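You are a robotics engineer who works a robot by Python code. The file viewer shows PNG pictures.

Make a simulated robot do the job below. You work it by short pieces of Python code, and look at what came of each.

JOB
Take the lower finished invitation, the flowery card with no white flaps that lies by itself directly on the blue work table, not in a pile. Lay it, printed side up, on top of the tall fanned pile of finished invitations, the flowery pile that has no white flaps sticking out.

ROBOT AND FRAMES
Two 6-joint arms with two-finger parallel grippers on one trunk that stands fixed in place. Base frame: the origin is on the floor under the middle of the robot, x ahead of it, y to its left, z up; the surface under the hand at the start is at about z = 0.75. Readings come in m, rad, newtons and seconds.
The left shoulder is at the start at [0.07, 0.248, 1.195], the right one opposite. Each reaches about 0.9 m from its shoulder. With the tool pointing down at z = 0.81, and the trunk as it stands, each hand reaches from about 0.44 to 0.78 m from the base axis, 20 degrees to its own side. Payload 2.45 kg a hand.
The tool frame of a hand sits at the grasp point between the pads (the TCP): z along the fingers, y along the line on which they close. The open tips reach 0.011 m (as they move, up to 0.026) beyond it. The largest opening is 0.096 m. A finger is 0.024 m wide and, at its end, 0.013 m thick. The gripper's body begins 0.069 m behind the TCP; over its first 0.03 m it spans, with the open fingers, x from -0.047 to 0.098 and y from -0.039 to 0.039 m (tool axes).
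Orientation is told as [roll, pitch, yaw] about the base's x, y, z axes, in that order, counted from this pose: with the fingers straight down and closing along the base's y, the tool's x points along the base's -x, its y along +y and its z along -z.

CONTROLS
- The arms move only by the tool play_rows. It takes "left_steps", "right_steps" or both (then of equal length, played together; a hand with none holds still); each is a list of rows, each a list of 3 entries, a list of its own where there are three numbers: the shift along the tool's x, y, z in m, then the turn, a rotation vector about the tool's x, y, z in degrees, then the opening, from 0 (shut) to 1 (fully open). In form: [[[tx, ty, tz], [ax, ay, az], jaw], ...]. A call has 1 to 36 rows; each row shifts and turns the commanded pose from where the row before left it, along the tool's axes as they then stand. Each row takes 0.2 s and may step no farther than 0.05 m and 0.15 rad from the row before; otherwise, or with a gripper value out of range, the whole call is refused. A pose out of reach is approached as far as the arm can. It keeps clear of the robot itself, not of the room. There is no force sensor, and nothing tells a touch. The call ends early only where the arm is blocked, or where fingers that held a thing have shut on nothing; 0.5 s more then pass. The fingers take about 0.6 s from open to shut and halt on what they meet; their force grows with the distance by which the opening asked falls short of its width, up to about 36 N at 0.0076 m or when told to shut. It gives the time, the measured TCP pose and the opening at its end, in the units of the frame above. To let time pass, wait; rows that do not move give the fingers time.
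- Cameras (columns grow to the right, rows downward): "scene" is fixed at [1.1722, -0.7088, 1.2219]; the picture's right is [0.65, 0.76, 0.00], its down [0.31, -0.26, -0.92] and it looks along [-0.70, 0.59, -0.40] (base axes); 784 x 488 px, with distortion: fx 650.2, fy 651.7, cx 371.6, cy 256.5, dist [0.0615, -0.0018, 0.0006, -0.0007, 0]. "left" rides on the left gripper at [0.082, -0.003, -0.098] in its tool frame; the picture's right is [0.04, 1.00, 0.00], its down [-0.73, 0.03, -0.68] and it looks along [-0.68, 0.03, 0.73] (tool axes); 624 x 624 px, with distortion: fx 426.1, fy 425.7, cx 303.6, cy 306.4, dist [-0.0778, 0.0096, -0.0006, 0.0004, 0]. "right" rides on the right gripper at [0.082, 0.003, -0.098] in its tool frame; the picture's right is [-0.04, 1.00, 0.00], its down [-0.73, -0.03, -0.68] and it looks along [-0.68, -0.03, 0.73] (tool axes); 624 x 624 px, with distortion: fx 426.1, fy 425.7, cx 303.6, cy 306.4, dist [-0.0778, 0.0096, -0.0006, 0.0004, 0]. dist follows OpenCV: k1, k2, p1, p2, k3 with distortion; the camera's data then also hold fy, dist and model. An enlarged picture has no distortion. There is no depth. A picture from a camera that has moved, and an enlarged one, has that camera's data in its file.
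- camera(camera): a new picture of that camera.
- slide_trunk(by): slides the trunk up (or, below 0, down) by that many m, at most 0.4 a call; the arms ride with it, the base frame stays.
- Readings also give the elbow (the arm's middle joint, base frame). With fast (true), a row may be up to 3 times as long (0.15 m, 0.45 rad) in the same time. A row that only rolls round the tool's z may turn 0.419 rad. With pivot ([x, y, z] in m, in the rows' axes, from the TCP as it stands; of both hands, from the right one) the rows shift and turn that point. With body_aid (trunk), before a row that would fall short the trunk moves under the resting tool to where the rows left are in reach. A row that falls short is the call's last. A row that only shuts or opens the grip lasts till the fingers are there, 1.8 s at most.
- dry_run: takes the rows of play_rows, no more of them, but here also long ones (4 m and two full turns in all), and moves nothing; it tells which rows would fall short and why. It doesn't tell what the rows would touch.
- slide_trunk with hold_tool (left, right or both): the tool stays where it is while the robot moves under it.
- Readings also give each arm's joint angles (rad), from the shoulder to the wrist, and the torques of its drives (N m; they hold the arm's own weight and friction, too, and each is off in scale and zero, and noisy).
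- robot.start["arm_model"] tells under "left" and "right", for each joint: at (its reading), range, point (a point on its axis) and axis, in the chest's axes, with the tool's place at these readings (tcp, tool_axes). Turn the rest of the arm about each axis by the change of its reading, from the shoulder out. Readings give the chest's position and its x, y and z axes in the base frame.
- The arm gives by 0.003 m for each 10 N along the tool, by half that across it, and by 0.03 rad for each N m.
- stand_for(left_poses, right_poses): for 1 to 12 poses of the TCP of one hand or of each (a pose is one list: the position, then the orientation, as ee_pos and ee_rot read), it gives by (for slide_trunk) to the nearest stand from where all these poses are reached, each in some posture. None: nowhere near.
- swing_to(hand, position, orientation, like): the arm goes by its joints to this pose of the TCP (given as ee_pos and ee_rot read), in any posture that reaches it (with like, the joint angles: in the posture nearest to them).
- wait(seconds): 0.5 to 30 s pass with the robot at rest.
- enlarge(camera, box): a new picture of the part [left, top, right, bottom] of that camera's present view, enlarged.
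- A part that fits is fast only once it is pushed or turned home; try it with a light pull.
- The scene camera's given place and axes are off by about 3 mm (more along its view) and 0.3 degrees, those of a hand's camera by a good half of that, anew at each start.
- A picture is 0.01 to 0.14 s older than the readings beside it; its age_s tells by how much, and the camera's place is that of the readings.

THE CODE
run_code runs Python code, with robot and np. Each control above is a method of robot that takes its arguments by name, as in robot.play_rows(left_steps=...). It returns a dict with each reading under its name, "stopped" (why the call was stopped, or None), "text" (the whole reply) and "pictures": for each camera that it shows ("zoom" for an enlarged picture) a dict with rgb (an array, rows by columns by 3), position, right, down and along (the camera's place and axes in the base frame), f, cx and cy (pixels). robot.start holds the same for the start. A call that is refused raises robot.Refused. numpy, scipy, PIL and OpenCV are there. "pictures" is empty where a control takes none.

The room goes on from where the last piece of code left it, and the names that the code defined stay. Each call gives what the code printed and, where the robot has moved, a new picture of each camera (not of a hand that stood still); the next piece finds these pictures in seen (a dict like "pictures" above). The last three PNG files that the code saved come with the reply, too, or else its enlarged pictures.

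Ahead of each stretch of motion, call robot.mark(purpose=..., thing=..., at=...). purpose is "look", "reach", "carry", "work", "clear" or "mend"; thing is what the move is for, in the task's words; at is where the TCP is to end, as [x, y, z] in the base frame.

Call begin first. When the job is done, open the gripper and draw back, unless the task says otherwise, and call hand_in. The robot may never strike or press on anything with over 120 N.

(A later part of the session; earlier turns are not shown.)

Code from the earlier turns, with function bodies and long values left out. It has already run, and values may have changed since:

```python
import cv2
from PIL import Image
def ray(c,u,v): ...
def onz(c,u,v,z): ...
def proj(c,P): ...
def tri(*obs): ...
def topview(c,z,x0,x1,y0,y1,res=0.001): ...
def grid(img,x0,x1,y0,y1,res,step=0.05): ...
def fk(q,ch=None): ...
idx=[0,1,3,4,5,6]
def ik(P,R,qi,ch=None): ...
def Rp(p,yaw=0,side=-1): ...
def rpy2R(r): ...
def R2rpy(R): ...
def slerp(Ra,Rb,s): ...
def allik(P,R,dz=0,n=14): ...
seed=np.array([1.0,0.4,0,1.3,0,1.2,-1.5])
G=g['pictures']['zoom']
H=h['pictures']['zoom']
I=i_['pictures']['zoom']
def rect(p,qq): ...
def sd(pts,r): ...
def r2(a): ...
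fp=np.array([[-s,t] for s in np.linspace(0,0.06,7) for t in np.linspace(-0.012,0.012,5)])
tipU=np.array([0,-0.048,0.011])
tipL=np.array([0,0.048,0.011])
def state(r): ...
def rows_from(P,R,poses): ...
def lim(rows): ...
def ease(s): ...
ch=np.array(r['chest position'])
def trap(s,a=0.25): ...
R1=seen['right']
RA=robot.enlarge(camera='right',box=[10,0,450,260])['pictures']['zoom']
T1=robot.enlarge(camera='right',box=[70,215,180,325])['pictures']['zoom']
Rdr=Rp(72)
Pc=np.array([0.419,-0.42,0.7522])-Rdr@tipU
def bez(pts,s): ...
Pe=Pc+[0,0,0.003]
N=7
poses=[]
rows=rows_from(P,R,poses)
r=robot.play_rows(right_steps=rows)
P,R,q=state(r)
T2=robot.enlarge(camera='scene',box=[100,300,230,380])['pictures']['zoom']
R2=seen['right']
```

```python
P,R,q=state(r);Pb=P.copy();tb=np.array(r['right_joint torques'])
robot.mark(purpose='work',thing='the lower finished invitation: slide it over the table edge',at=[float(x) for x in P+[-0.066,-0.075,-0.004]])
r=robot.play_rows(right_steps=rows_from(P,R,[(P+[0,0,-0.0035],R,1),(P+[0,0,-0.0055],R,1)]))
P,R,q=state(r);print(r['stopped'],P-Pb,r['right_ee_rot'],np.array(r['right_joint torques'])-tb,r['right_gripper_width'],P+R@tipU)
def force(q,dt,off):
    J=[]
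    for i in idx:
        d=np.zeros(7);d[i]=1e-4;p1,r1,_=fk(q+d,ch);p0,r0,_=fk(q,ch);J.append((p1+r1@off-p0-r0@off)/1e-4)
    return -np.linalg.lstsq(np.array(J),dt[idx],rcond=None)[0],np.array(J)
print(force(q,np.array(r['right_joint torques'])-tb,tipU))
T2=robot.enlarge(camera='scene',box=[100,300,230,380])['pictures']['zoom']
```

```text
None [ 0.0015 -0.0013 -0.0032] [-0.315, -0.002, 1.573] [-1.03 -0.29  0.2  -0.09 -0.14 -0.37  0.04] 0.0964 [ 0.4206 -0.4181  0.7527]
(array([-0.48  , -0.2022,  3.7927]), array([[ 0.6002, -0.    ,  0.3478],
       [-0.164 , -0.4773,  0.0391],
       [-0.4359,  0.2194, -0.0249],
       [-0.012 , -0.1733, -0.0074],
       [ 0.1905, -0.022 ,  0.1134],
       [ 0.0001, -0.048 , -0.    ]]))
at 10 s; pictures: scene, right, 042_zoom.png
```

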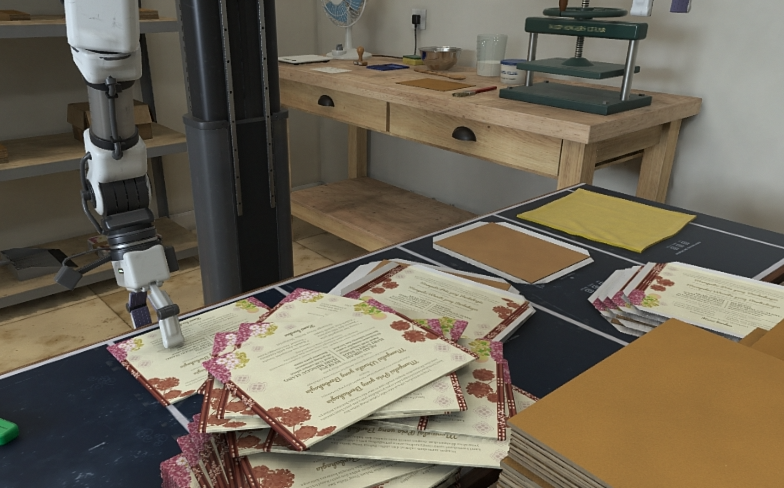

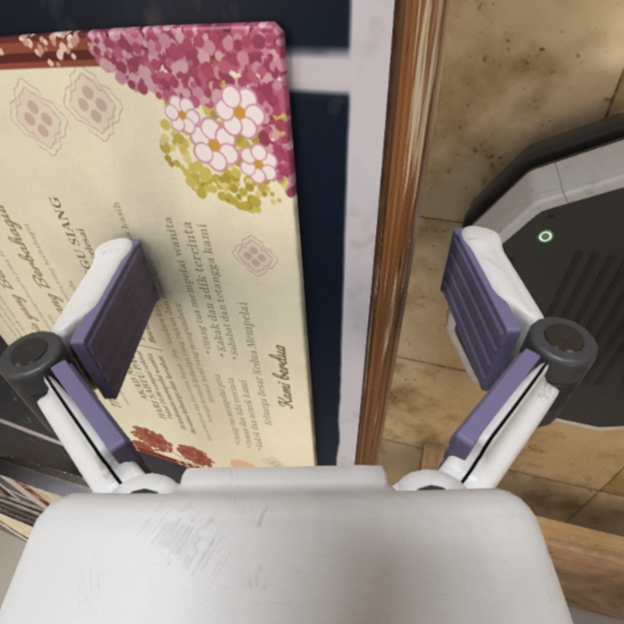

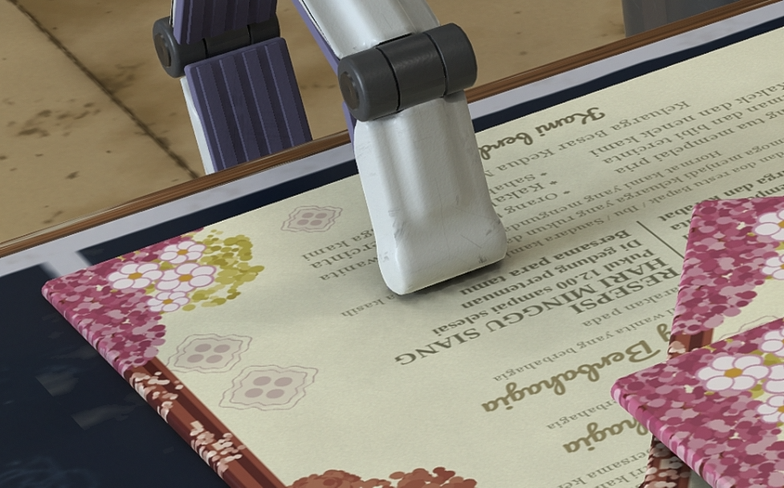

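```python
P,R,q=state(r);Pb=P.copy()
N=10;poses=[(P+np.array([-0.067,-0.075,0])*trap(k/N)+[0,0,-0.0008*min(1,k/2)],R,1) for k in range(1,N+1)]
r=robot.play_rows(right_steps=rows_from(P,R,poses))
P,R,q=state(r);print(r['stopped'],P-Pb,r['right_ee_rot'],np.array(r['right_joint torques'])-tb,r['right_gripper_width'],P+R@tipU)
T2=robot.enlarge(camera='scene',box=[10,280,250,430])['pictures']['zoom']
```

```text
None [-0.0666 -0.0758 -0.0019] [-0.32, -0.003, 1.575] [-4.99  3.01  0.49  0.39  0.22 -0.5   0.04] 0.0964 [ 0.354  -0.4938  0.7511]
at 13 s; pictures: scene, right, 045_zoom.png
```

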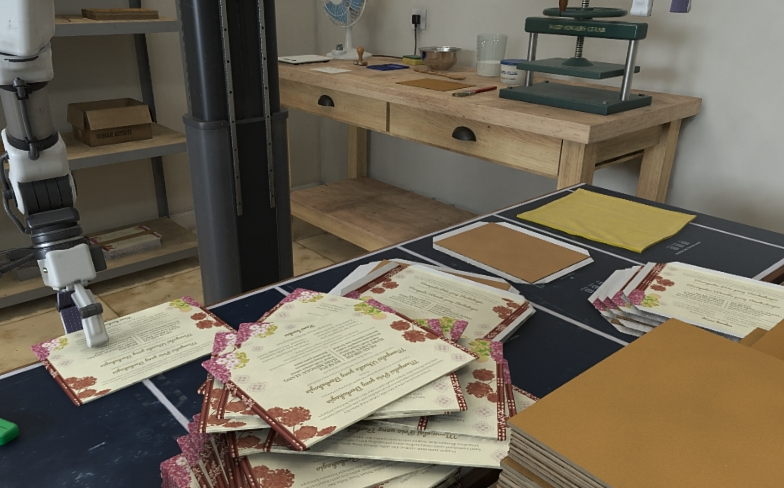

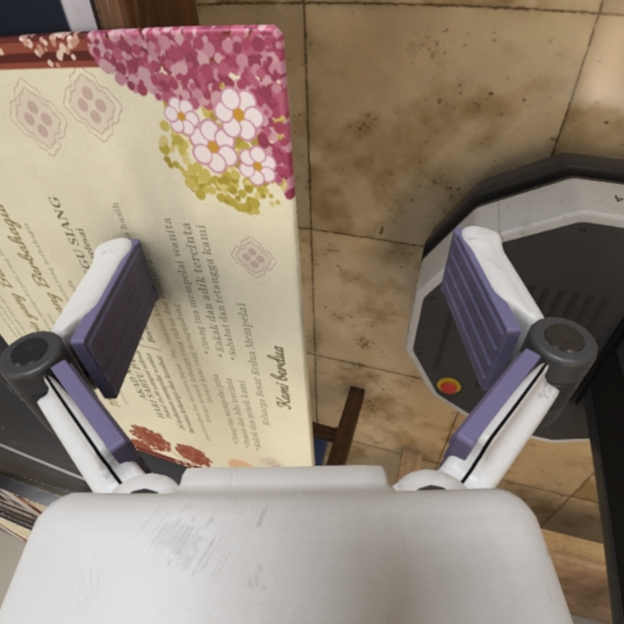

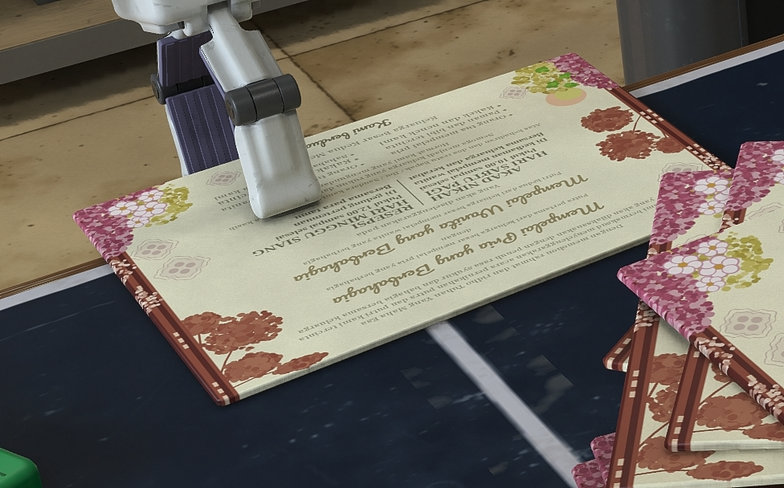

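```python
R3=seen['right']
cs=[onz(T2,*uv,0.7575) for uv in [(72,213),(573,52),(221,403)]];print(cs)
for o in [(R3,281,27),(R3,310,450),(R3,197,10),(R3,100,10)]: print(o[1:],onz(*o,0.754))
P,R,q=state(r)
Rg=Rp(0,-15);Pg=np.array([0.328,-0.544,0.753])-0.026*Rg[:,2];print(P,Pg)
N=13;P1=P+[0,0,0.005];poses=[(P1,R,1)]
for k in range(1,N+1):
    s=trap(k/N,0.2);j=1-0.7*ease(np.clip((k/N-0.35)/0.65,0,1))
    poses.append((P1+(Pg-P1)*s+np.array([-0.006,0,0.002])*4*s*(1-s)+[0,0,0.0015*s],slerp(R,Rg,s),j))
    p,rr,_=poses[-1];reach=0.026-0.015*j*j
    print(p+rr@[0,-0.048*j,reach],p+rr@[0,0.048*j,reach],ik(p,rr,seed,ch)[0].round(2))
rows=rows_from(P,R,poses);print(lim(rows));print(robot.dry_run(right_steps=rows)['text'])
```

```text
[array([ 0.299 , -0.5628,  0.7575]), array([ 0.2982, -0.3389,  0.7575]), array([ 0.4717, -0.5596,  0.7575])]
(281, 27) [ 0.3034 -0.5598  0.754 ]
(310, 450) [ 0.3025 -0.4042  0.754 ]
(197, 10) [ 0.3206 -0.5628  0.754 ]
(100, 10) [ 0.3439 -0.5635  0.754 ]
[ 0.305  -0.494   0.7464] [ 0.3029 -0.5373  0.753 ]
[ 0.3534 -0.4948  0.7574] [ 0.263  -0.4948  0.7251] [ 1.28  0.73  0.    1.69 -0.64  0.73 -1.69]
[ 0.3516 -0.4978  0.7613] [ 0.2636 -0.4969  0.7229] [ 1.25  0.73  0.    1.7  -0.64  0.83 -1.69]
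[ 0.3484 -0.5025  0.7675] [ 0.2653 -0.5005  0.7195] [ 1.19  0.73  0.    1.69 -0.63  1.   -1.67]
[ 0.3448 -0.5074  0.7737] [ 0.268  -0.5044  0.7161] [ 1.11  0.71  0.    1.67 -0.61  1.18 -1.63]
[ 0.3408 -0.5122  0.7793] [ 0.272  -0.5086  0.7133] [ 1.04  0.67  0.    1.63 -0.58  1.34 -1.59]
[ 0.3365 -0.5169  0.7819] [ 0.279  -0.5131  0.7117] [ 0.95  0.64  0.    1.57 -0.52  1.5  -1.54]
[ 0.3324 -0.5215  0.7818] [ 0.2883 -0.5181  0.7123] [ 0.87  0.59  0.    1.5  -0.45  1.63 -1.48]
[ 0.3292 -0.5262  0.7799] [ 0.2984 -0.5235  0.7154] [ 0.8   0.55  0.    1.41 -0.36  1.74 -1.42]
[ 0.3271 -0.5309  0.7771] [ 0.3081 -0.529   0.7205] [ 0.72  0.51  0.    1.31 -0.26  1.83 -1.35]
[ 0.326  -0.5356  0.7742] [ 0.3163 -0.5345  0.727 ] [ 0.64  0.47  0.    1.18 -0.14  1.89 -1.29]
[ 0.326  -0.54    0.7717] [ 0.3224 -0.5396  0.7336] [ 0.57  0.44  0.    1.05 -0.03  1.92 -1.23]
[ 0.3264 -0.5427  0.7697] [ 0.3257 -0.5426  0.7383] [ 0.52  0.42  0.    0.95  0.03  1.93 -1.2 ]
[ 0.3267 -0.5437  0.7689] [ 0.3267 -0.5437  0.7401] [ 0.5   0.41  0.    0.91  0.06  1.93 -1.19]
(np.float64(0.005000000000000004), np.float64(0.12263931503378907))
every row is in reach
at 13 s; pictures: scene
```

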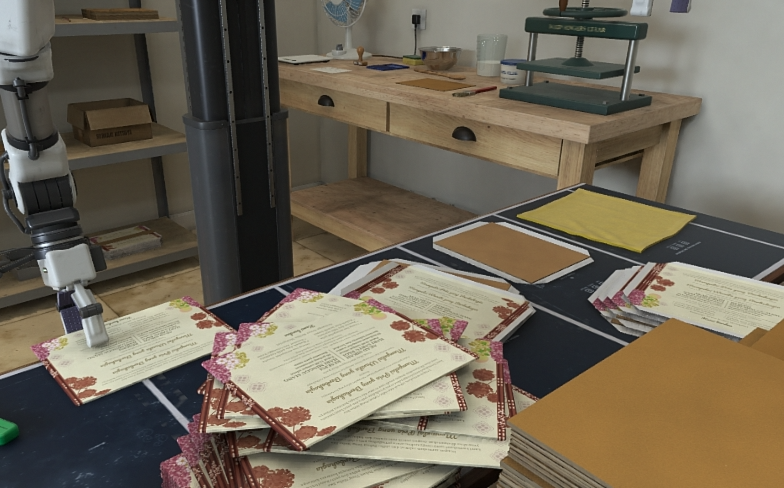

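```python
N=13;P1=P+[0,0,0.007];poses=[(P1,R,1)]
for k in range(1,N+1):
    s=trap(k/N,0.2);j=1-0.7*ease(np.clip((k/N-0.35)/0.65,0,1))
    poses.append((P1+(Pg-P1)*s+np.array([-0.005,0,0.002])*4*s*(1-s)+[0,0,0.0015*s],slerp(R,Rg,s),j))
robot.mark(purpose='reach',thing='the overhanging edge of the lower finished invitation',at=[float(x) for x in Pg])
r=robot.play_rows(right_steps=rows_from(P,R,poses));print(r['text'])
P,R,q=state(r);print(P-Pg,R)
T2=robot.enlarge(camera='scene',box=[0,280,240,430])['pictures']['zoom']
T1=robot.enlarge(camera='right',box=[200,120,400,320])['pictures']['zoom']
```

```text
time_s: 16.2
left_ee_pos: [0.6798, 0.2476, 1.1687]
left_ee_rot: [0.001, 0.001, 0.001]
left_gripper_width: 0.096
left_joint angles: [2.142, 0.0, 0.0, 1.182, 0.002, -0.958, 0.0]
left_joint torques: [26.92, -1.62, 0.66, -6.35, -0.29, -0.04, -0.04]
left_elbow: [0.4021, 0.2497, 1.5322]
right_ee_pos: [0.3007, -0.536, 0.7546]
right_ee_rot: [-1.562, 0.007, 1.309]
right_gripper_width: 0.0278
right_joint angles: [0.503, 0.41, 0.0, 0.934, 0.052, 1.939, -1.199]
right_joint torques: [5.75, 9.57, 0.37, 4.18, 1.19, 1.22, 0.0]
right_elbow: [0.2112, -0.3976, 1.0399]
right joints allow a turn about the tool's z of: [4.189, -1.745]
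trunk travel left (down, up): [-0.839, 0.001]
chest position: [0.0041, -0.0009, 1.3551]
chest axes: [[1.0, 0.0, -0.0035], [0.0, 1.0, 0.0009], [0.0035, -0.0009, 1.0]]
[-0.0022  0.0013  0.0016] [[-0.2588 -0.0103  0.9659]
 [-0.9659 -0.0045 -0.2589]
 [ 0.007  -0.9999 -0.0088]]
at 16 s; pictures: scene, right, 050_zoom.png, 051_zoom.png
```

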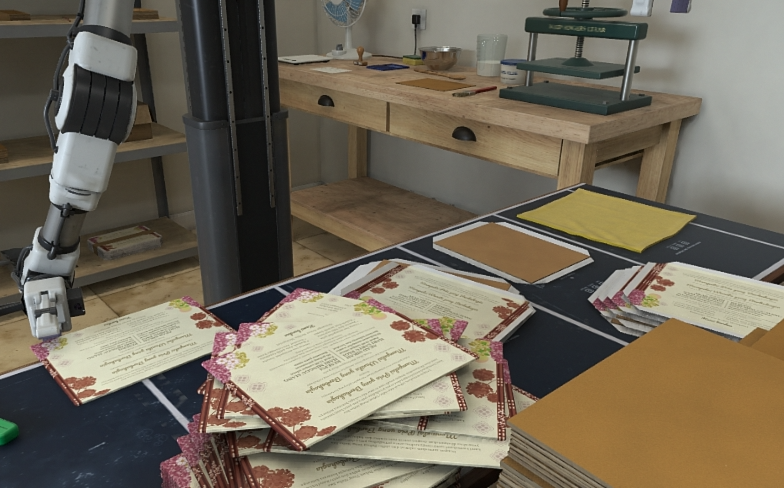

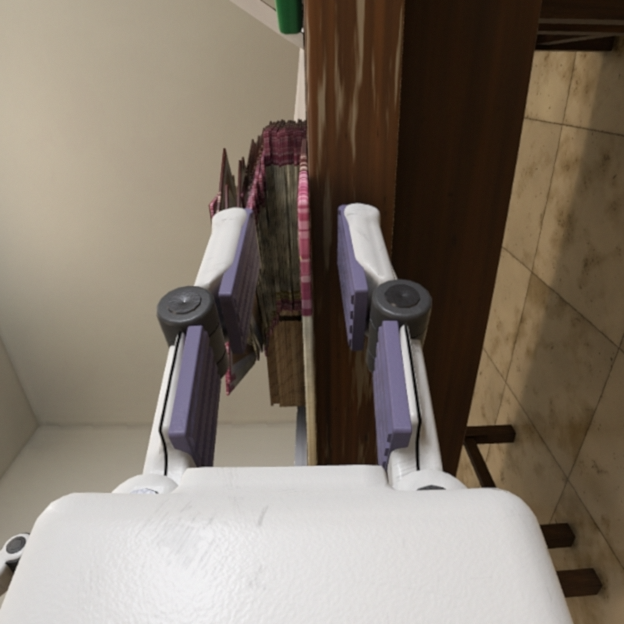

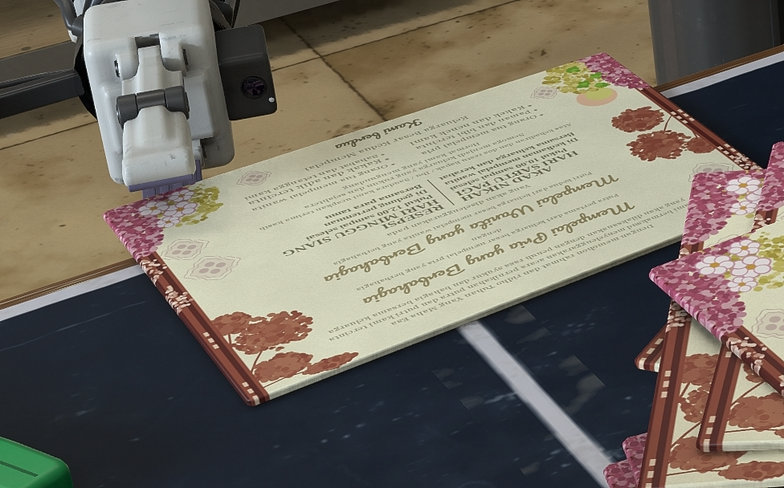

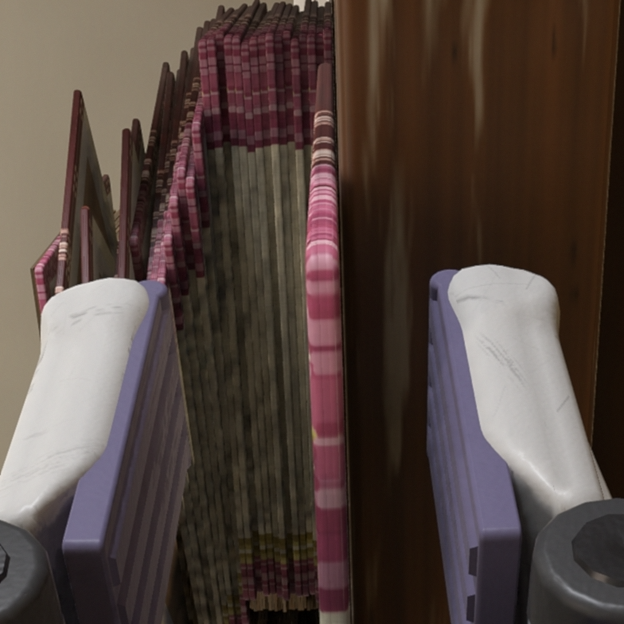

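```python
R4=seen['right'];R4z=T1
P,R,q=state(r)
Pn=P+[0.004,-0.001,-0.0022]
r=robot.play_rows(right_steps=rows_from(P,R,[(Pn,Rg,0.18),(Pn,Rg,0.0)]));print(r['text'])
P,R,q=state(r);print(P-Pn,R)
T2=robot.enlarge(camera='scene',box=[0,280,240,430])['pictures']['zoom']
T1=robot.enlarge(camera='right',box=[180,100,420,340])['pictures']['zoom']
```

```text
time_s: 17.0
left_ee_pos: [0.6797, 0.2476, 1.1689]
left_ee_rot: [0.001, 0.001, 0.001]
left_gripper_width: 0.096
left_joint angles: [2.142, 0.0, 0.0, 1.182, 0.002, -0.958, 0.0]
left_joint torques: [26.47, -1.25, 0.61, -6.58, -0.26, -0.13, 0.0]
left_elbow: [0.4021, 0.2497, 1.5322]
right_ee_pos: [0.306, -0.5384, 0.752]
right_ee_rot: [-1.572, 0.0, 1.308]
right_gripper_width: 0.0031
right_joint angles: [0.489, 0.405, 0.0, 0.89, 0.065, 1.92, -1.192]
right_joint torques: [6.35, 9.13, 0.25, 4.47, 1.31, 1.31, 0.0]
right_elbow: [0.2069, -0.398, 1.0336]
right joints allow a turn about the tool's z of: [4.189, -1.745]
trunk travel left (down, up): [-0.839, 0.001]
chest position: [0.0039, -0.0011, 1.3551]
chest axes: [[1.0, 0.0, -0.0034], [0.0, 1.0, 0.001], [0.0034, -0.001, 1.0]]
[ 0.0013 -0.0014 -0.0004] [[-0.2598  0.0012  0.9657]
 [-0.9657 -0.0003 -0.2598]
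 [-0.     -1.      0.0012]]
at 17 s; pictures: scene, right, 054_zoom.png, 055_zoom.png
```

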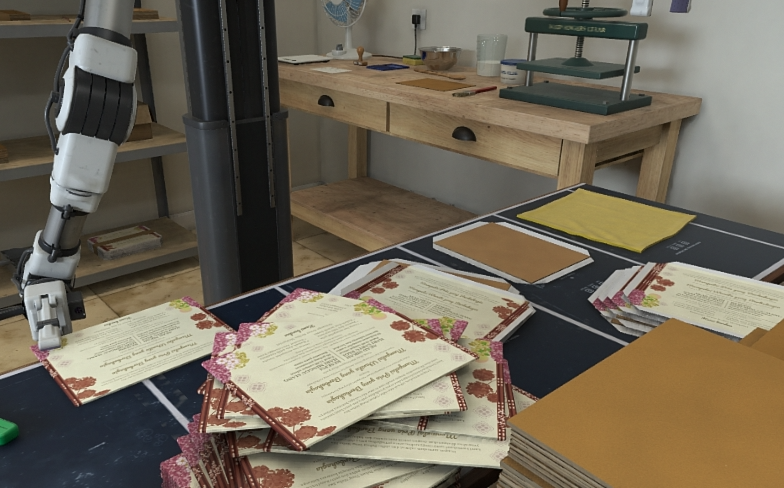

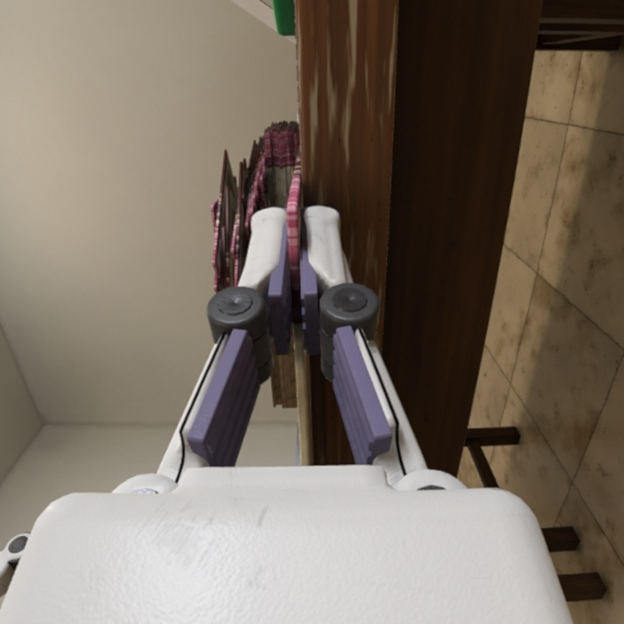

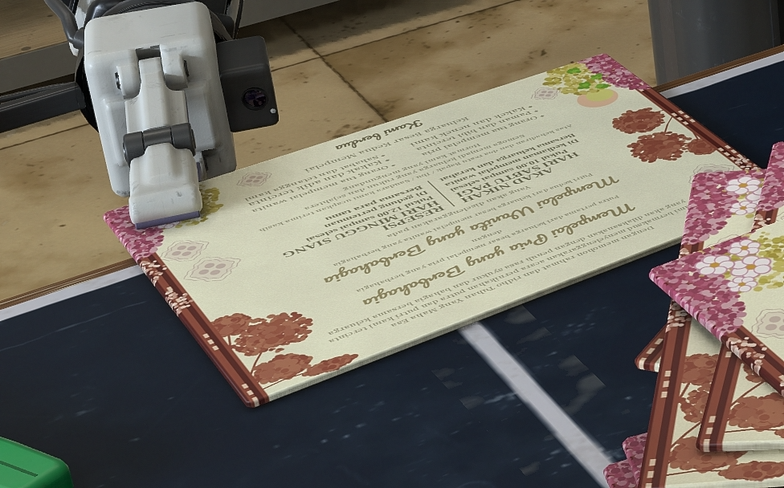

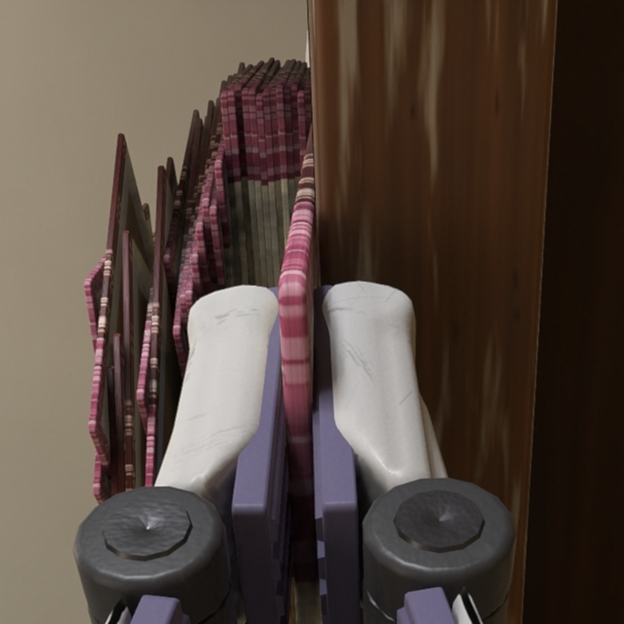

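```python
Pgr,Rgr,qgr=state(r)
PZ=robot.enlarge(camera='right',box=[170,140,330,300])['pictures']['zoom']
im=PZ['rgb'].copy()
cand={'T1nr':(G,100,351),'T1fr':(H,634,330),'T2n':(G,331,112),'T2r':(H,291,195),'T3n':(G,181,171),'T3r':(H,217,251),'T4n':(I,220,104),'T5n':(G,488,46),'T5r':(H,213,92)}
cols=[(255,0,0),(255,128,0),(0,255,0),(0,160,0),(0,255,255),(0,100,255),(255,255,0),(255,0,255),(255,255,255)]
for (nm,o),col in zip(cand.items(),cols):
    for z in np.arange(0.81,0.871,0.01):
        u=tuple(int(x) for x in proj(PZ,onz(*o,z)));cv2.circle(im,u,2,col,-1)
    cv2.putText(im,nm,(u[0]-45,u[1]),0,0.45,col,1)
Image.fromarray(im).resize((1248,1248),Image.LANCZOS).save('pz.png')
```

```text
at 17 s; pictures: pz.png
```

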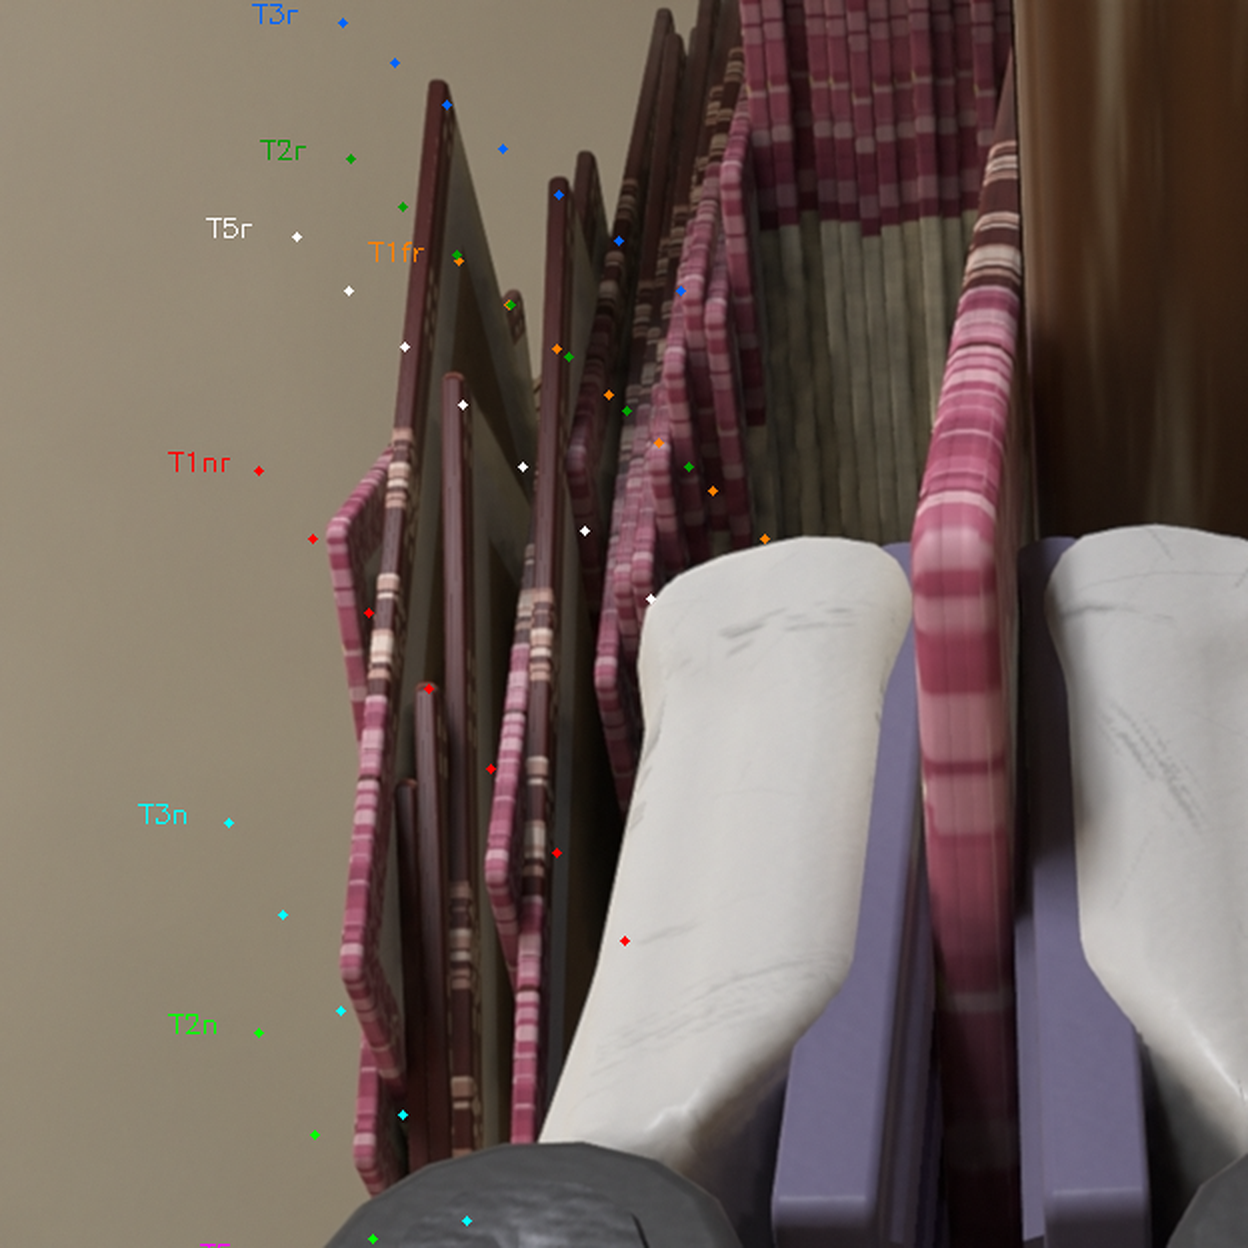

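```python
for nm,uv in [('T1nr',(328,527)),('T2n',(354,1150)),('T3n',(342,968)),('T3r',(430,82)),('T5r',(444,375))]:
    print(nm,tri(cand[nm],(PZ,uv[0]/2,uv[1]/2)))
cs=np.array([onz(T2,*uv,0.7575) for uv in [(103,213),(252,404),(604,53)]]);print(cs)
cc=(cs[1]+cs[2])/2+[0.002,0,0]
def rect(p,qq):
    u=(qq-p)[:2];u/=np.linalg.norm(u);v=np.array([-u[1],u[0]]);p=p[:2]
    return np.array([p,p+0.171*u,p+0.171*u+0.222*v,p+0.222*v])
layers=[]
for nm,z,o1,o2 in [('T1',0.857,(G,100,351),(H,634,330)),('T2',0.854,(G,331,112),(H,291,195)),('T3',0.851,(G,181,171),(H,217,251)),('T4',0.845,(I,220,104),(I,5,278)),('T5',0.842,(G,488,46),(H,213,92))]:
    p=onz(*o1,z);qq=onz(*o2,z);rr=rect(p,qq);layers.append(rr);print(nm,np.linalg.norm(p-qq).round(4),rr.round(3).tolist(),rr.mean(0))
cT=layers[0].mean(0)
tip=(Pgr+0.025*Rgr[:,2]-cc)[:2];print('tip rel',tip)
offs=np.array([[x,y] for x in np.arange(-0.06,0.03,0.001) for y in np.arange(-0.06,0.06,0.001)]);offs=offs[np.argsort(np.linalg.norm(offs,axis=1))]
for cy in (-10,-5,0,5,10,15,20,30):
    f_=(fp@r2(-15).T+tip)@r2(cy).T+cT
    pts=f_[None]+offs[:,None]
    dmin=np.min([sd(pts,rr).min(1) for rr in layers],0)
    k=np.argmax(dmin>0.006);print(cy,offs[k],np.linalg.norm(offs[k]).round(3),'tip',cT+offs[k]+r2(cy)@tip,'TCP',cT+offs[k]+r2(cy)@(Pgr-cc)[:2])
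```

```text
T1nr (array([ 0.6373, -0.4777,  0.859 ]), [np.float64(0.00136936631063096), np.float64(0.0013693663106309388)])
T2n (array([ 0.5873, -0.4053,  0.8557]), [np.float64(0.0018090869656052723), np.float64(0.0018090869656053237)])
T3n (array([ 0.5822, -0.434 ,  0.852 ]), [np.float64(0.0015069564744819965), np.float64(0.0015069564744819362)])
T3r (array([ 0.7233, -0.5253,  0.8536]), [np.float64(0.000614170995327798), np.float64(0.0006141709953276055)])
T5r (array([ 0.6574, -0.4941,  0.8437]), [np.float64(0.0006296731013065586), np.float64(0.0006296731013064497)])
[[ 0.2987 -0.563   0.7575]
 [ 0.472  -0.5599  0.7575]
 [ 0.2989 -0.3396  0.7575]]
T1 0.1712 [[0.632, -0.475], [0.803, -0.474], [0.802, -0.252], [0.631, -0.253]] [ 0.7172 -0.3636]
T2 0.1691 [[0.581, -0.402], [0.718, -0.505], [0.852, -0.328], [0.715, -0.225]] [ 0.7165 -0.365 ]
T3 0.1687 [[0.578, -0.432], [0.721, -0.525], [0.842, -0.338], [0.699, -0.245]] [ 0.71  -0.385]
T4 0.0956 [[0.535, -0.293], [0.608, -0.447], [0.809, -0.351], [0.735, -0.197]] [ 0.6718 -0.322 ]
T5 0.1677 [[0.559, -0.355], [0.656, -0.495], [0.839, -0.369], [0.742, -0.228]] [ 0.6989 -0.3618]
tip rel [-0.0573 -0.0951]
-10 [-0.026 -0.032] 0.041 tip [ 0.6182 -0.4794] TCP [ 0.5956 -0.4688]
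-5 [-0.03  -0.028] 0.041 tip [ 0.6218 -0.4814] TCP [ 0.5983 -0.4729]
0 [-0.026 -0.034] 0.043 tip [ 0.6339 -0.4928] TCP [ 0.6097 -0.4863]
5 [-0.031 -0.031] 0.044 tip [ 0.6374 -0.4944] TCP [ 0.6128 -0.49  ]
10 [-0.007 -0.046] 0.047 tip [ 0.6703 -0.5133] TCP [ 0.6454 -0.5111]
15 [-0.014 -0.042] 0.044 tip [ 0.6725 -0.5124] TCP [ 0.6475 -0.5123]
20 [-0.023 -0.039] 0.045 tip [ 0.6729 -0.5116] TCP [ 0.648  -0.5138]
30 [-0.029 -0.044] 0.053 tip [ 0.6861 -0.5187] TCP [ 0.662  -0.5251]
at 17 s; pictures: none, as the robot has not moved
```

```python
P,R,q=state(r)
Ppl=np.array([0.596,-0.469,0.857]);Rpl=Rp(0,-25)
N=9;poses=[]
for k in range(1,N+1):
    s=trap(k/N,0.35)
    p=bez([P,P+[-0.002,-0.012,0.045],[0.305,-0.592,0.85],[0.345,-0.592,0.888]],s)
    poses.append((p,Rp(1.5*4*s*(1-s)*min(1,s*4),-15-10*ease(s)),0.0));qq,e=ik(*poses[-1][:2],seed,ch);print(p,qq.round(2),round(e,4))
rows=rows_from(P,R,poses);print(lim(rows))
t_=robot.dry_run(right_steps=rows_from(P,R,poses+[(np.array([0.40,-0.58,0.897]),Rpl,0),(np.array([0.48,-0.54,0.895]),Rpl,0),(Ppl,Rpl,0)]))['text'];print(t_)
if 'every row' in t_:
    robot.mark(purpose='carry',thing='the lower finished invitation, onto the tall fanned pile',at=[float(x) for x in Ppl])
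    r=robot.play_rows(right_steps=rows);print(r['text'])
    T2=robot.enlarge(camera='scene',box=[0,200,260,380])['pictures']['zoom']
```

```text
[ 0.3058 -0.5394  0.7557] [ 0.51  0.41  0.    0.91  0.05  1.92 -1.19] 0.0
[ 0.3055 -0.5433  0.7669] [ 0.55  0.43  0.    0.99  0.03  1.96 -1.19] 0.0
[ 0.3056 -0.5514  0.7861] [ 0.62  0.47  0.    1.12 -0.01  2.   -1.2 ] 0.0
[ 0.3076 -0.5635  0.8104] [ 0.7   0.52  0.    1.23 -0.03  2.01 -1.2 ] 0.0069
[ 0.3128 -0.5756  0.8346] [ 0.78  0.57  0.    1.33 -0.06  2.01 -1.21] 0.0122
[ 0.3221 -0.5856  0.8578] [ 0.87  0.61  0.    1.42 -0.1   2.01 -1.24] 0.0141
[ 0.3333 -0.5906  0.8751] [ 0.95  0.65  0.    1.48 -0.13  2.01 -1.27] 0.0141
[ 0.3418 -0.5919  0.8849] [ 0.99  0.67  0.    1.51 -0.16  2.01 -1.29] 0.0135
[ 0.345 -0.592  0.888] [ 1.    0.67  0.    1.52 -0.17  2.01 -1.3 ] 0.0133
(np.float64(0.027555461408849458), np.float64(0.04431613922392827))
right hand would fall short: row 4, 5, 6, 7, 8, 9, 10 (row 4: joint 5 at its end (1 is at the shoulder); short by 0.019 m and 0.017 rad; another posture of the arm reaches the last pose; with body_aid the robot looks for a place from which the rows are in reach)
at 17 s; pictures: scene
```

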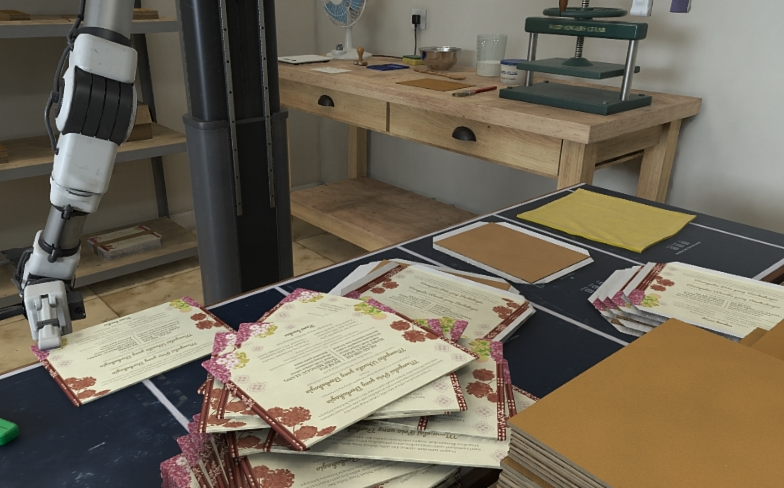

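```python
P,R,q=state(r)
corn=np.array([[0.301,-0.562,0.752],[0.474,-0.559,0.752],[0.474,-0.337,0.752],[0.301,-0.339,0.752]]);cornT=(corn-Pgr)@Rgr
N=9;poses=[]
for k in range(1,N+1):
    s=trap(k/N,0.35)
    p=bez([P,P+[-0.002,-0.02,0.04],[0.33,-0.61,0.845],[0.382,-0.603,0.895]],s)
    poses.append((p,Rp(3.2*ease(min(1,s*1.7)),-15),0.0));qq,e=ik(*poses[-1][:2],seed,ch)
    cw=p+cornT@poses[-1][1].T
    print(p,qq.round(2),round(e,4),cw[:,2].min().round(3),min(sd(np.linspace(cw[1,:2],cw[2,:2],20),rr).min() for rr in layers).round(3))
rows=rows_from(P,R,poses);print(lim(rows))
t_=robot.dry_run(right_steps=rows_from(P,R,poses+[(np.array([0.43,-0.58,0.9]),Rp(2,-18),0),(np.array([0.50,-0.53,0.895]),Rpl,0),(Ppl,Rpl,0)]))['text'];print(t_)
if 'every row' in t_:
    robot.mark(purpose='carry',thing='the lower finished invitation, onto the tall fanned pile',at=[float(x) for x in Ppl])
    r=robot.play_rows(right_steps=rows);print(r['text'])
    T2=robot.enlarge(camera='scene',box=[0,190,260,360])['pictures']['zoom']
```

```text
[ 0.3059 -0.5401  0.7553] [ 0.5   0.41  0.    0.91  0.05  1.92 -1.19] 0.0 0.755 0.075
[ 0.3063 -0.5459  0.7655] [ 0.54  0.44  0.    0.97  0.02  1.94 -1.19] 0.0 0.764 0.077
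[ 0.3095 -0.5574  0.7834] [ 0.61  0.48  0.    1.08 -0.04  1.97 -1.19] 0.0 0.78 0.079
[ 0.3178 -0.5731  0.8073] [ 0.7   0.55  0.    1.19 -0.13  1.99 -1.22] 0.0 0.8 0.075
[ 0.3309 -0.5879  0.8324] [ 0.79  0.62  0.    1.29 -0.23  1.99 -1.25] 0.0 0.823 0.068
[ 0.3486 -0.599   0.8581] [ 0.9   0.69  0.    1.36 -0.33  1.97 -1.29] 0.0 0.849 0.06
[ 0.366  -0.6033  0.8786] [ 0.99  0.73  0.    1.43 -0.41  1.94 -1.34] 0.0 0.869 0.045
[ 0.3778 -0.6034  0.8909] [ 1.05  0.76  0.    1.47 -0.45  1.92 -1.38] 0.0 0.881 0.033
[ 0.382 -0.603  0.895] [ 1.07  0.77  0.    1.48 -0.46  1.92 -1.39] 0.0 0.885 0.029
(np.float64(0.03306625308335601), np.float64(0.023231787572082597))
every row is in reach
time_s: 19.2
left_ee_pos: [0.6797, 0.2475, 1.169]
left_ee_rot: [0.001, 0.001, 0.001]
left_gripper_width: 0.096
left_joint angles: [2.143, 0.002, 0.0, 1.185, 0.0, -0.956, -0.002]
left_joint torques: [26.54, -1.56, 0.89, -6.64, -0.27, -0.05, -0.02]
left_elbow: [0.4019, 0.2507, 1.5313]
right_ee_pos: [0.382, -0.6023, 0.8958]
right_ee_rot: [-1.515, 0.002, 1.312]
right_gripper_width: 0.0031
right_joint angles: [1.07, 0.77, 0.0, 1.489, -0.468, 1.93, -1.396]
right_joint torques: [9.31, 7.63, -0.08, 3.68, 0.94, 1.52, 0.08]
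right_elbow: [0.2926, -0.5098, 1.1995]
right joints allow a turn about the tool's z of: [4.363, -1.571]
trunk travel left (down, up): [-0.839, 0.001]
chest position: [0.0035, -0.0017, 1.3542]
chest axes: [[1.0, 0.0, -0.0038], [0.0001, 1.0, 0.0015], [0.0038, -0.0015, 1.0]]
at 19 s; pictures: scene, right, 062_zoom.png
```

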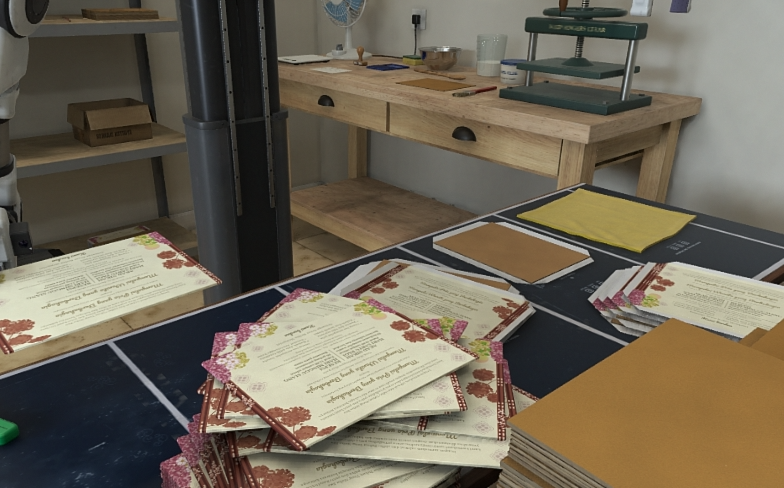

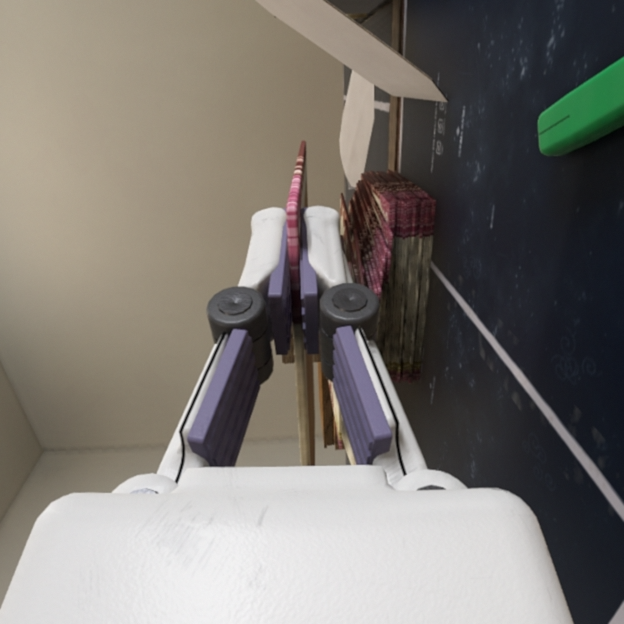

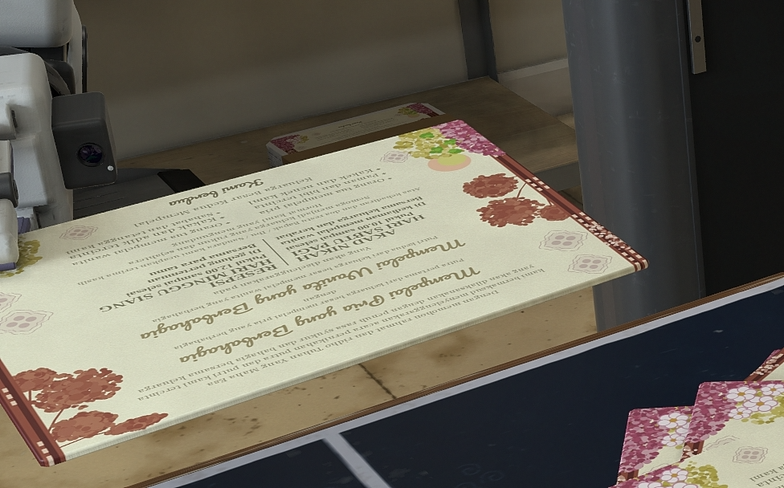

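```python
R5=seen['right'];P,R,q=state(r)
cw=P+cornT@R.T
print(cw,[proj(T2,c_+[0,0,0.0055]) for c_ in cw],[proj(R5,c_) for c_ in cw])
for uv in [(447,101),(352,186),(374,110),(436,200),(420,378)]: print(uv,onz(R5,*uv,0.75),ray(R5,*uv))
print(ray(R5,260,0))
w1=robot.enlarge(camera='right',box=[240,0,480,240])
```

```text
[[ 0.3771 -0.6259  0.8958]
 [ 0.5498 -0.6222  0.8862]
 [ 0.549  -0.4002  0.8891]
 [ 0.3763 -0.4029  0.8986]] [array([-81.5005, 262.9098]), array([ 52.8732, 460.7386]), array([654.643 , 261.1395]), array([463.0967, 119.2227])] [array([299.8171, 210.134 ]), array([305.5366, 143.1333]), array([314.5782, 413.2294]), array([317.6483, 630.2713])]
(447, 101) [ 0.682  -0.6375  0.75  ] (array([ 0.2665, -0.6558,  0.8981]), array([ 0.9411,  0.0414, -0.3354]))
(352, 186) [ 1.2815 -0.4324  0.75  ] (array([ 0.2665, -0.6558,  0.8981]), array([ 0.9669,  0.2128, -0.1411]))
(374, 110) [ 1.027  -0.6127  0.75  ] (array([ 0.2665, -0.6558,  0.8981]), array([ 0.98  ,  0.0555, -0.1909]))
(436, 200) [ 0.6904 -0.5439  0.75  ] (array([ 0.2665, -0.6558,  0.8981]), array([ 0.916 ,  0.2418, -0.3201]))
(420, 378) [ 0.6875 -0.3203  0.75  ] (array([ 0.2665, -0.6558,  0.8981]), array([ 0.754 ,  0.6009, -0.2652]))
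(array([ 0.2665, -0.6558,  0.8981]), array([ 0.9867, -0.1586,  0.0343]))
at 19 s; pictures: 064_zoom.png
```

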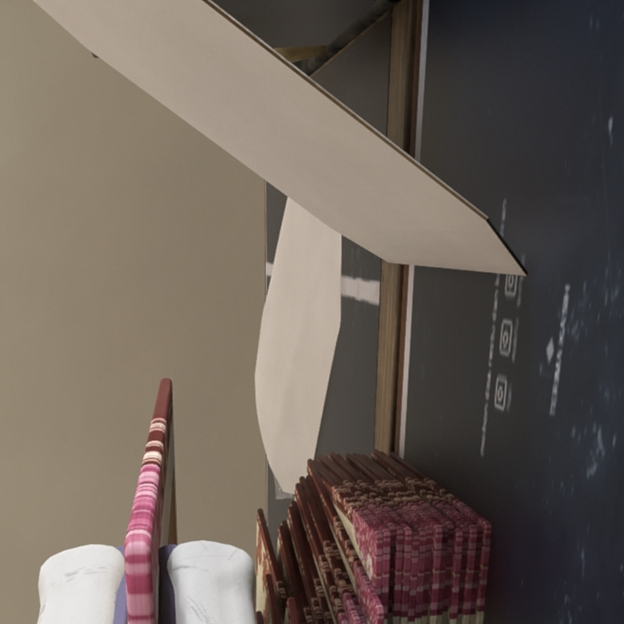

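```python
P,R,q=state(r);Ph=Ppl+[0,0,0.013]
N=12;poses=[]
for k in range(1,N+1):
    s=trap(k/N,0.33)
    poses.append((bez([P,[0.45,-0.565,0.903],[0.57,-0.482,0.897],Ph],s),slerp(R,Rpl,ease(s)),0.0))
rows=rows_from(P,R,poses);print(lim(rows))
r=robot.play_rows(right_steps=rows);print(r['text'])
P,R,q=state(r);print(P-Ph,R)
T2=robot.enlarge(camera='scene',box=[110,270,310,420])['pictures']['zoom']
T1=robot.enlarge(camera='right',box=[230,90,470,330])['pictures']['zoom']
```

```text
(np.float64(0.038004063384608364), np.float64(0.033991737474882135))
time_s: 22.6
left_ee_pos: [0.6799, 0.248, 1.1688]
left_ee_rot: [0.001, 0.001, 0.001]
left_gripper_width: 0.096
left_joint angles: [2.147, 0.0, 0.0, 1.19, 0.002, -0.953, 0.0]
left_joint torques: [26.41, -2.01, 0.69, -6.42, -0.24, -0.12, -0.01]
left_elbow: [0.4003, 0.2446, 1.5324]
right_ee_pos: [0.5961, -0.4697, 0.8705]
right_ee_rot: [-1.569, -0.005, 1.133]
right_gripper_width: 0.0031
right_joint angles: [1.168, 0.264, 0.0, 1.21, 0.194, 1.583, -1.457]
right_joint torques: [17.92, 3.45, 0.2, 1.26, 1.05, 1.37, 0.05]
right_elbow: [0.3914, -0.3467, 1.1814]
right joints allow a turn about the tool's z of: [4.363, -1.396]
trunk travel left (down, up): [-0.839, 0.001]
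chest position: [0.0063, -0.0012, 1.355]
chest axes: [[1.0, 0.0, -0.0046], [0.0, 1.0, 0.0007], [0.0046, -0.0007, 1.0]]
[ 0.0001 -0.0007  0.0005] [[-0.4239  0.0005  0.9057]
 [-0.9057  0.0053 -0.4239]
 [-0.005  -1.     -0.0018]]
at 23 s; pictures: scene, right, 066_zoom.png, 067_zoom.png
```

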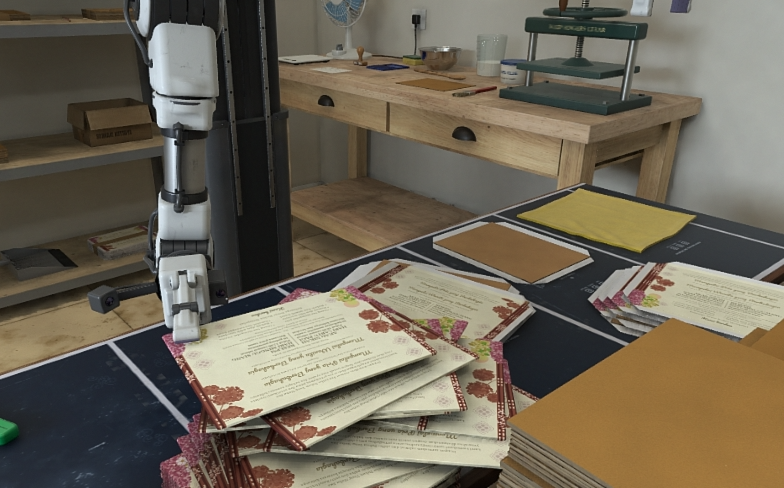

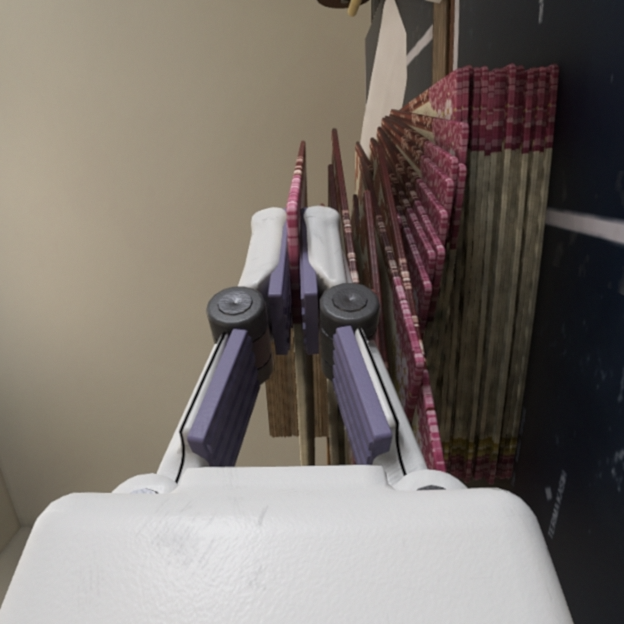

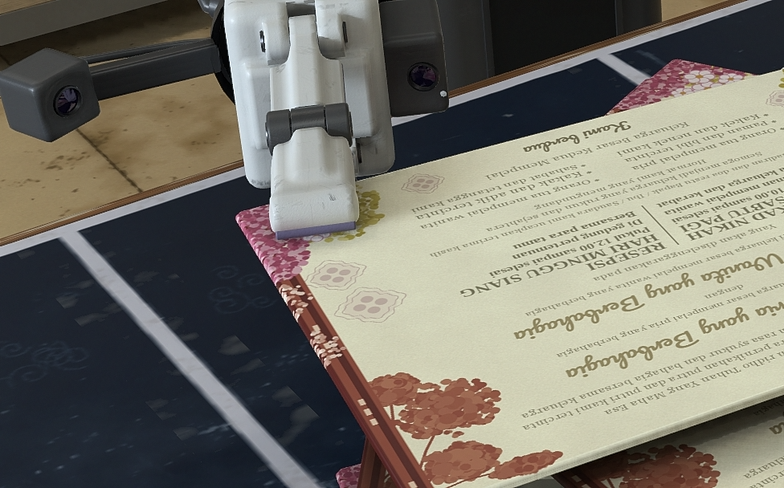

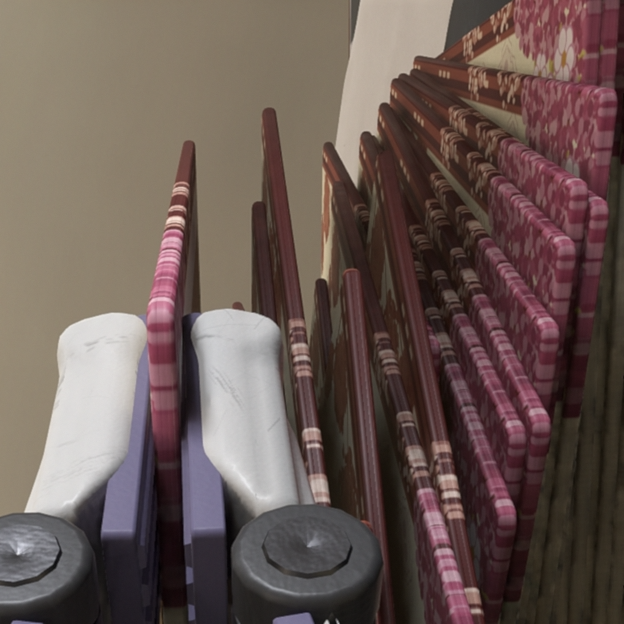

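```python
R6=seen['right']
def tl(X): return R.T@(X-P)
for nm,uv in [('T3r',(263,110)),('T2r',(253,204)),('T5r',(344,271)),('T1fr',(234,303))]:
    X,e=tri(cand[nm],(T1,*uv));print(nm,X,np.round(e,4),tl(X))
for nm,o1,o2 in [('held NR top',(T2,235,213),(T1,149,305)),('tip',(T2,276,238),(T1,146,315)),('held FR',(seen['scene'],219,428),(T1,183,142))]:
    X,e=tri(o1,o2);print(nm,X,np.round(e,4),tl(X))
for nm,rr in zip('12345',layers): print(nm,[tl(np.r_[p_,0.857])[[0,2]].round(3).tolist() for p_ in rr])
f_=np.array([(P+R@[x,0,z])[:2] for x,z in [(0.012,0.025),(-0.012,0.025),(-0.012,0.01),(-0.015,-0.015),(-0.015,-0.035),(-0.047,-0.069)]])
print(np.array([sd(f_,rr) for rr in layers]))
w1=robot.enlarge(camera='right',box=[280,290,480,490])
```

```text
T3r [ 0.7228 -0.5242  0.8538] [0.0005 0.0005] [-0.0042  0.0165  0.1379]
T2r [ 0.7193 -0.505   0.8566] [0.0003 0.0003] [-0.0202  0.0138  0.1266]
T5r [ 0.6571 -0.4933  0.8442] [0.0004 0.0004] [-0.0043  0.0263  0.0653]
T1fr [ 0.807  -0.477   0.8602] [0.0006 0.0006] [-0.0828  0.0104  0.1941]
held NR top [ 0.5836 -0.4934  0.8731] [0.0009 0.0009] [ 0.0267 -0.0028 -0.0013]
tip [ 0.6086 -0.4907  0.8748] [0.0006 0.0006] [ 0.0137 -0.0044  0.0203]
held FR [ 0.7541 -0.5197  0.8723] [0.0005 0.0005] [-0.0217 -0.002   0.1643]
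1 [[-0.01, 0.035], [-0.084, 0.19], [-0.284, 0.094], [-0.211, -0.06]]
2 [[-0.055, -0.042], [-0.019, 0.125], [-0.237, 0.171], [-0.272, 0.004]]
3 [[-0.027, -0.033], [-0.003, 0.137], [-0.223, 0.167], [-0.247, -0.002]]
4 [[-0.134, -0.131], [-0.026, 0.001], [-0.197, 0.143], [-0.306, 0.01]]
5 [[-0.088, -0.082], [-0.002, 0.065], [-0.194, 0.177], [-0.28, 0.029]]
[[0.0246 0.0084 0.0219 0.0432 0.0613 0.0783]
 [0.0517 0.0282 0.0313 0.0335 0.0377 0.0281]
 [0.0305 0.0067 0.0088 0.0092 0.0119 0.0389]
 [0.0446 0.027  0.0163 0.0188 0.0315 0.0284]
 [0.0327 0.012  0.0195 0.0295 0.0396 0.0291]]
at 23 s; pictures: 069_zoom.png
```

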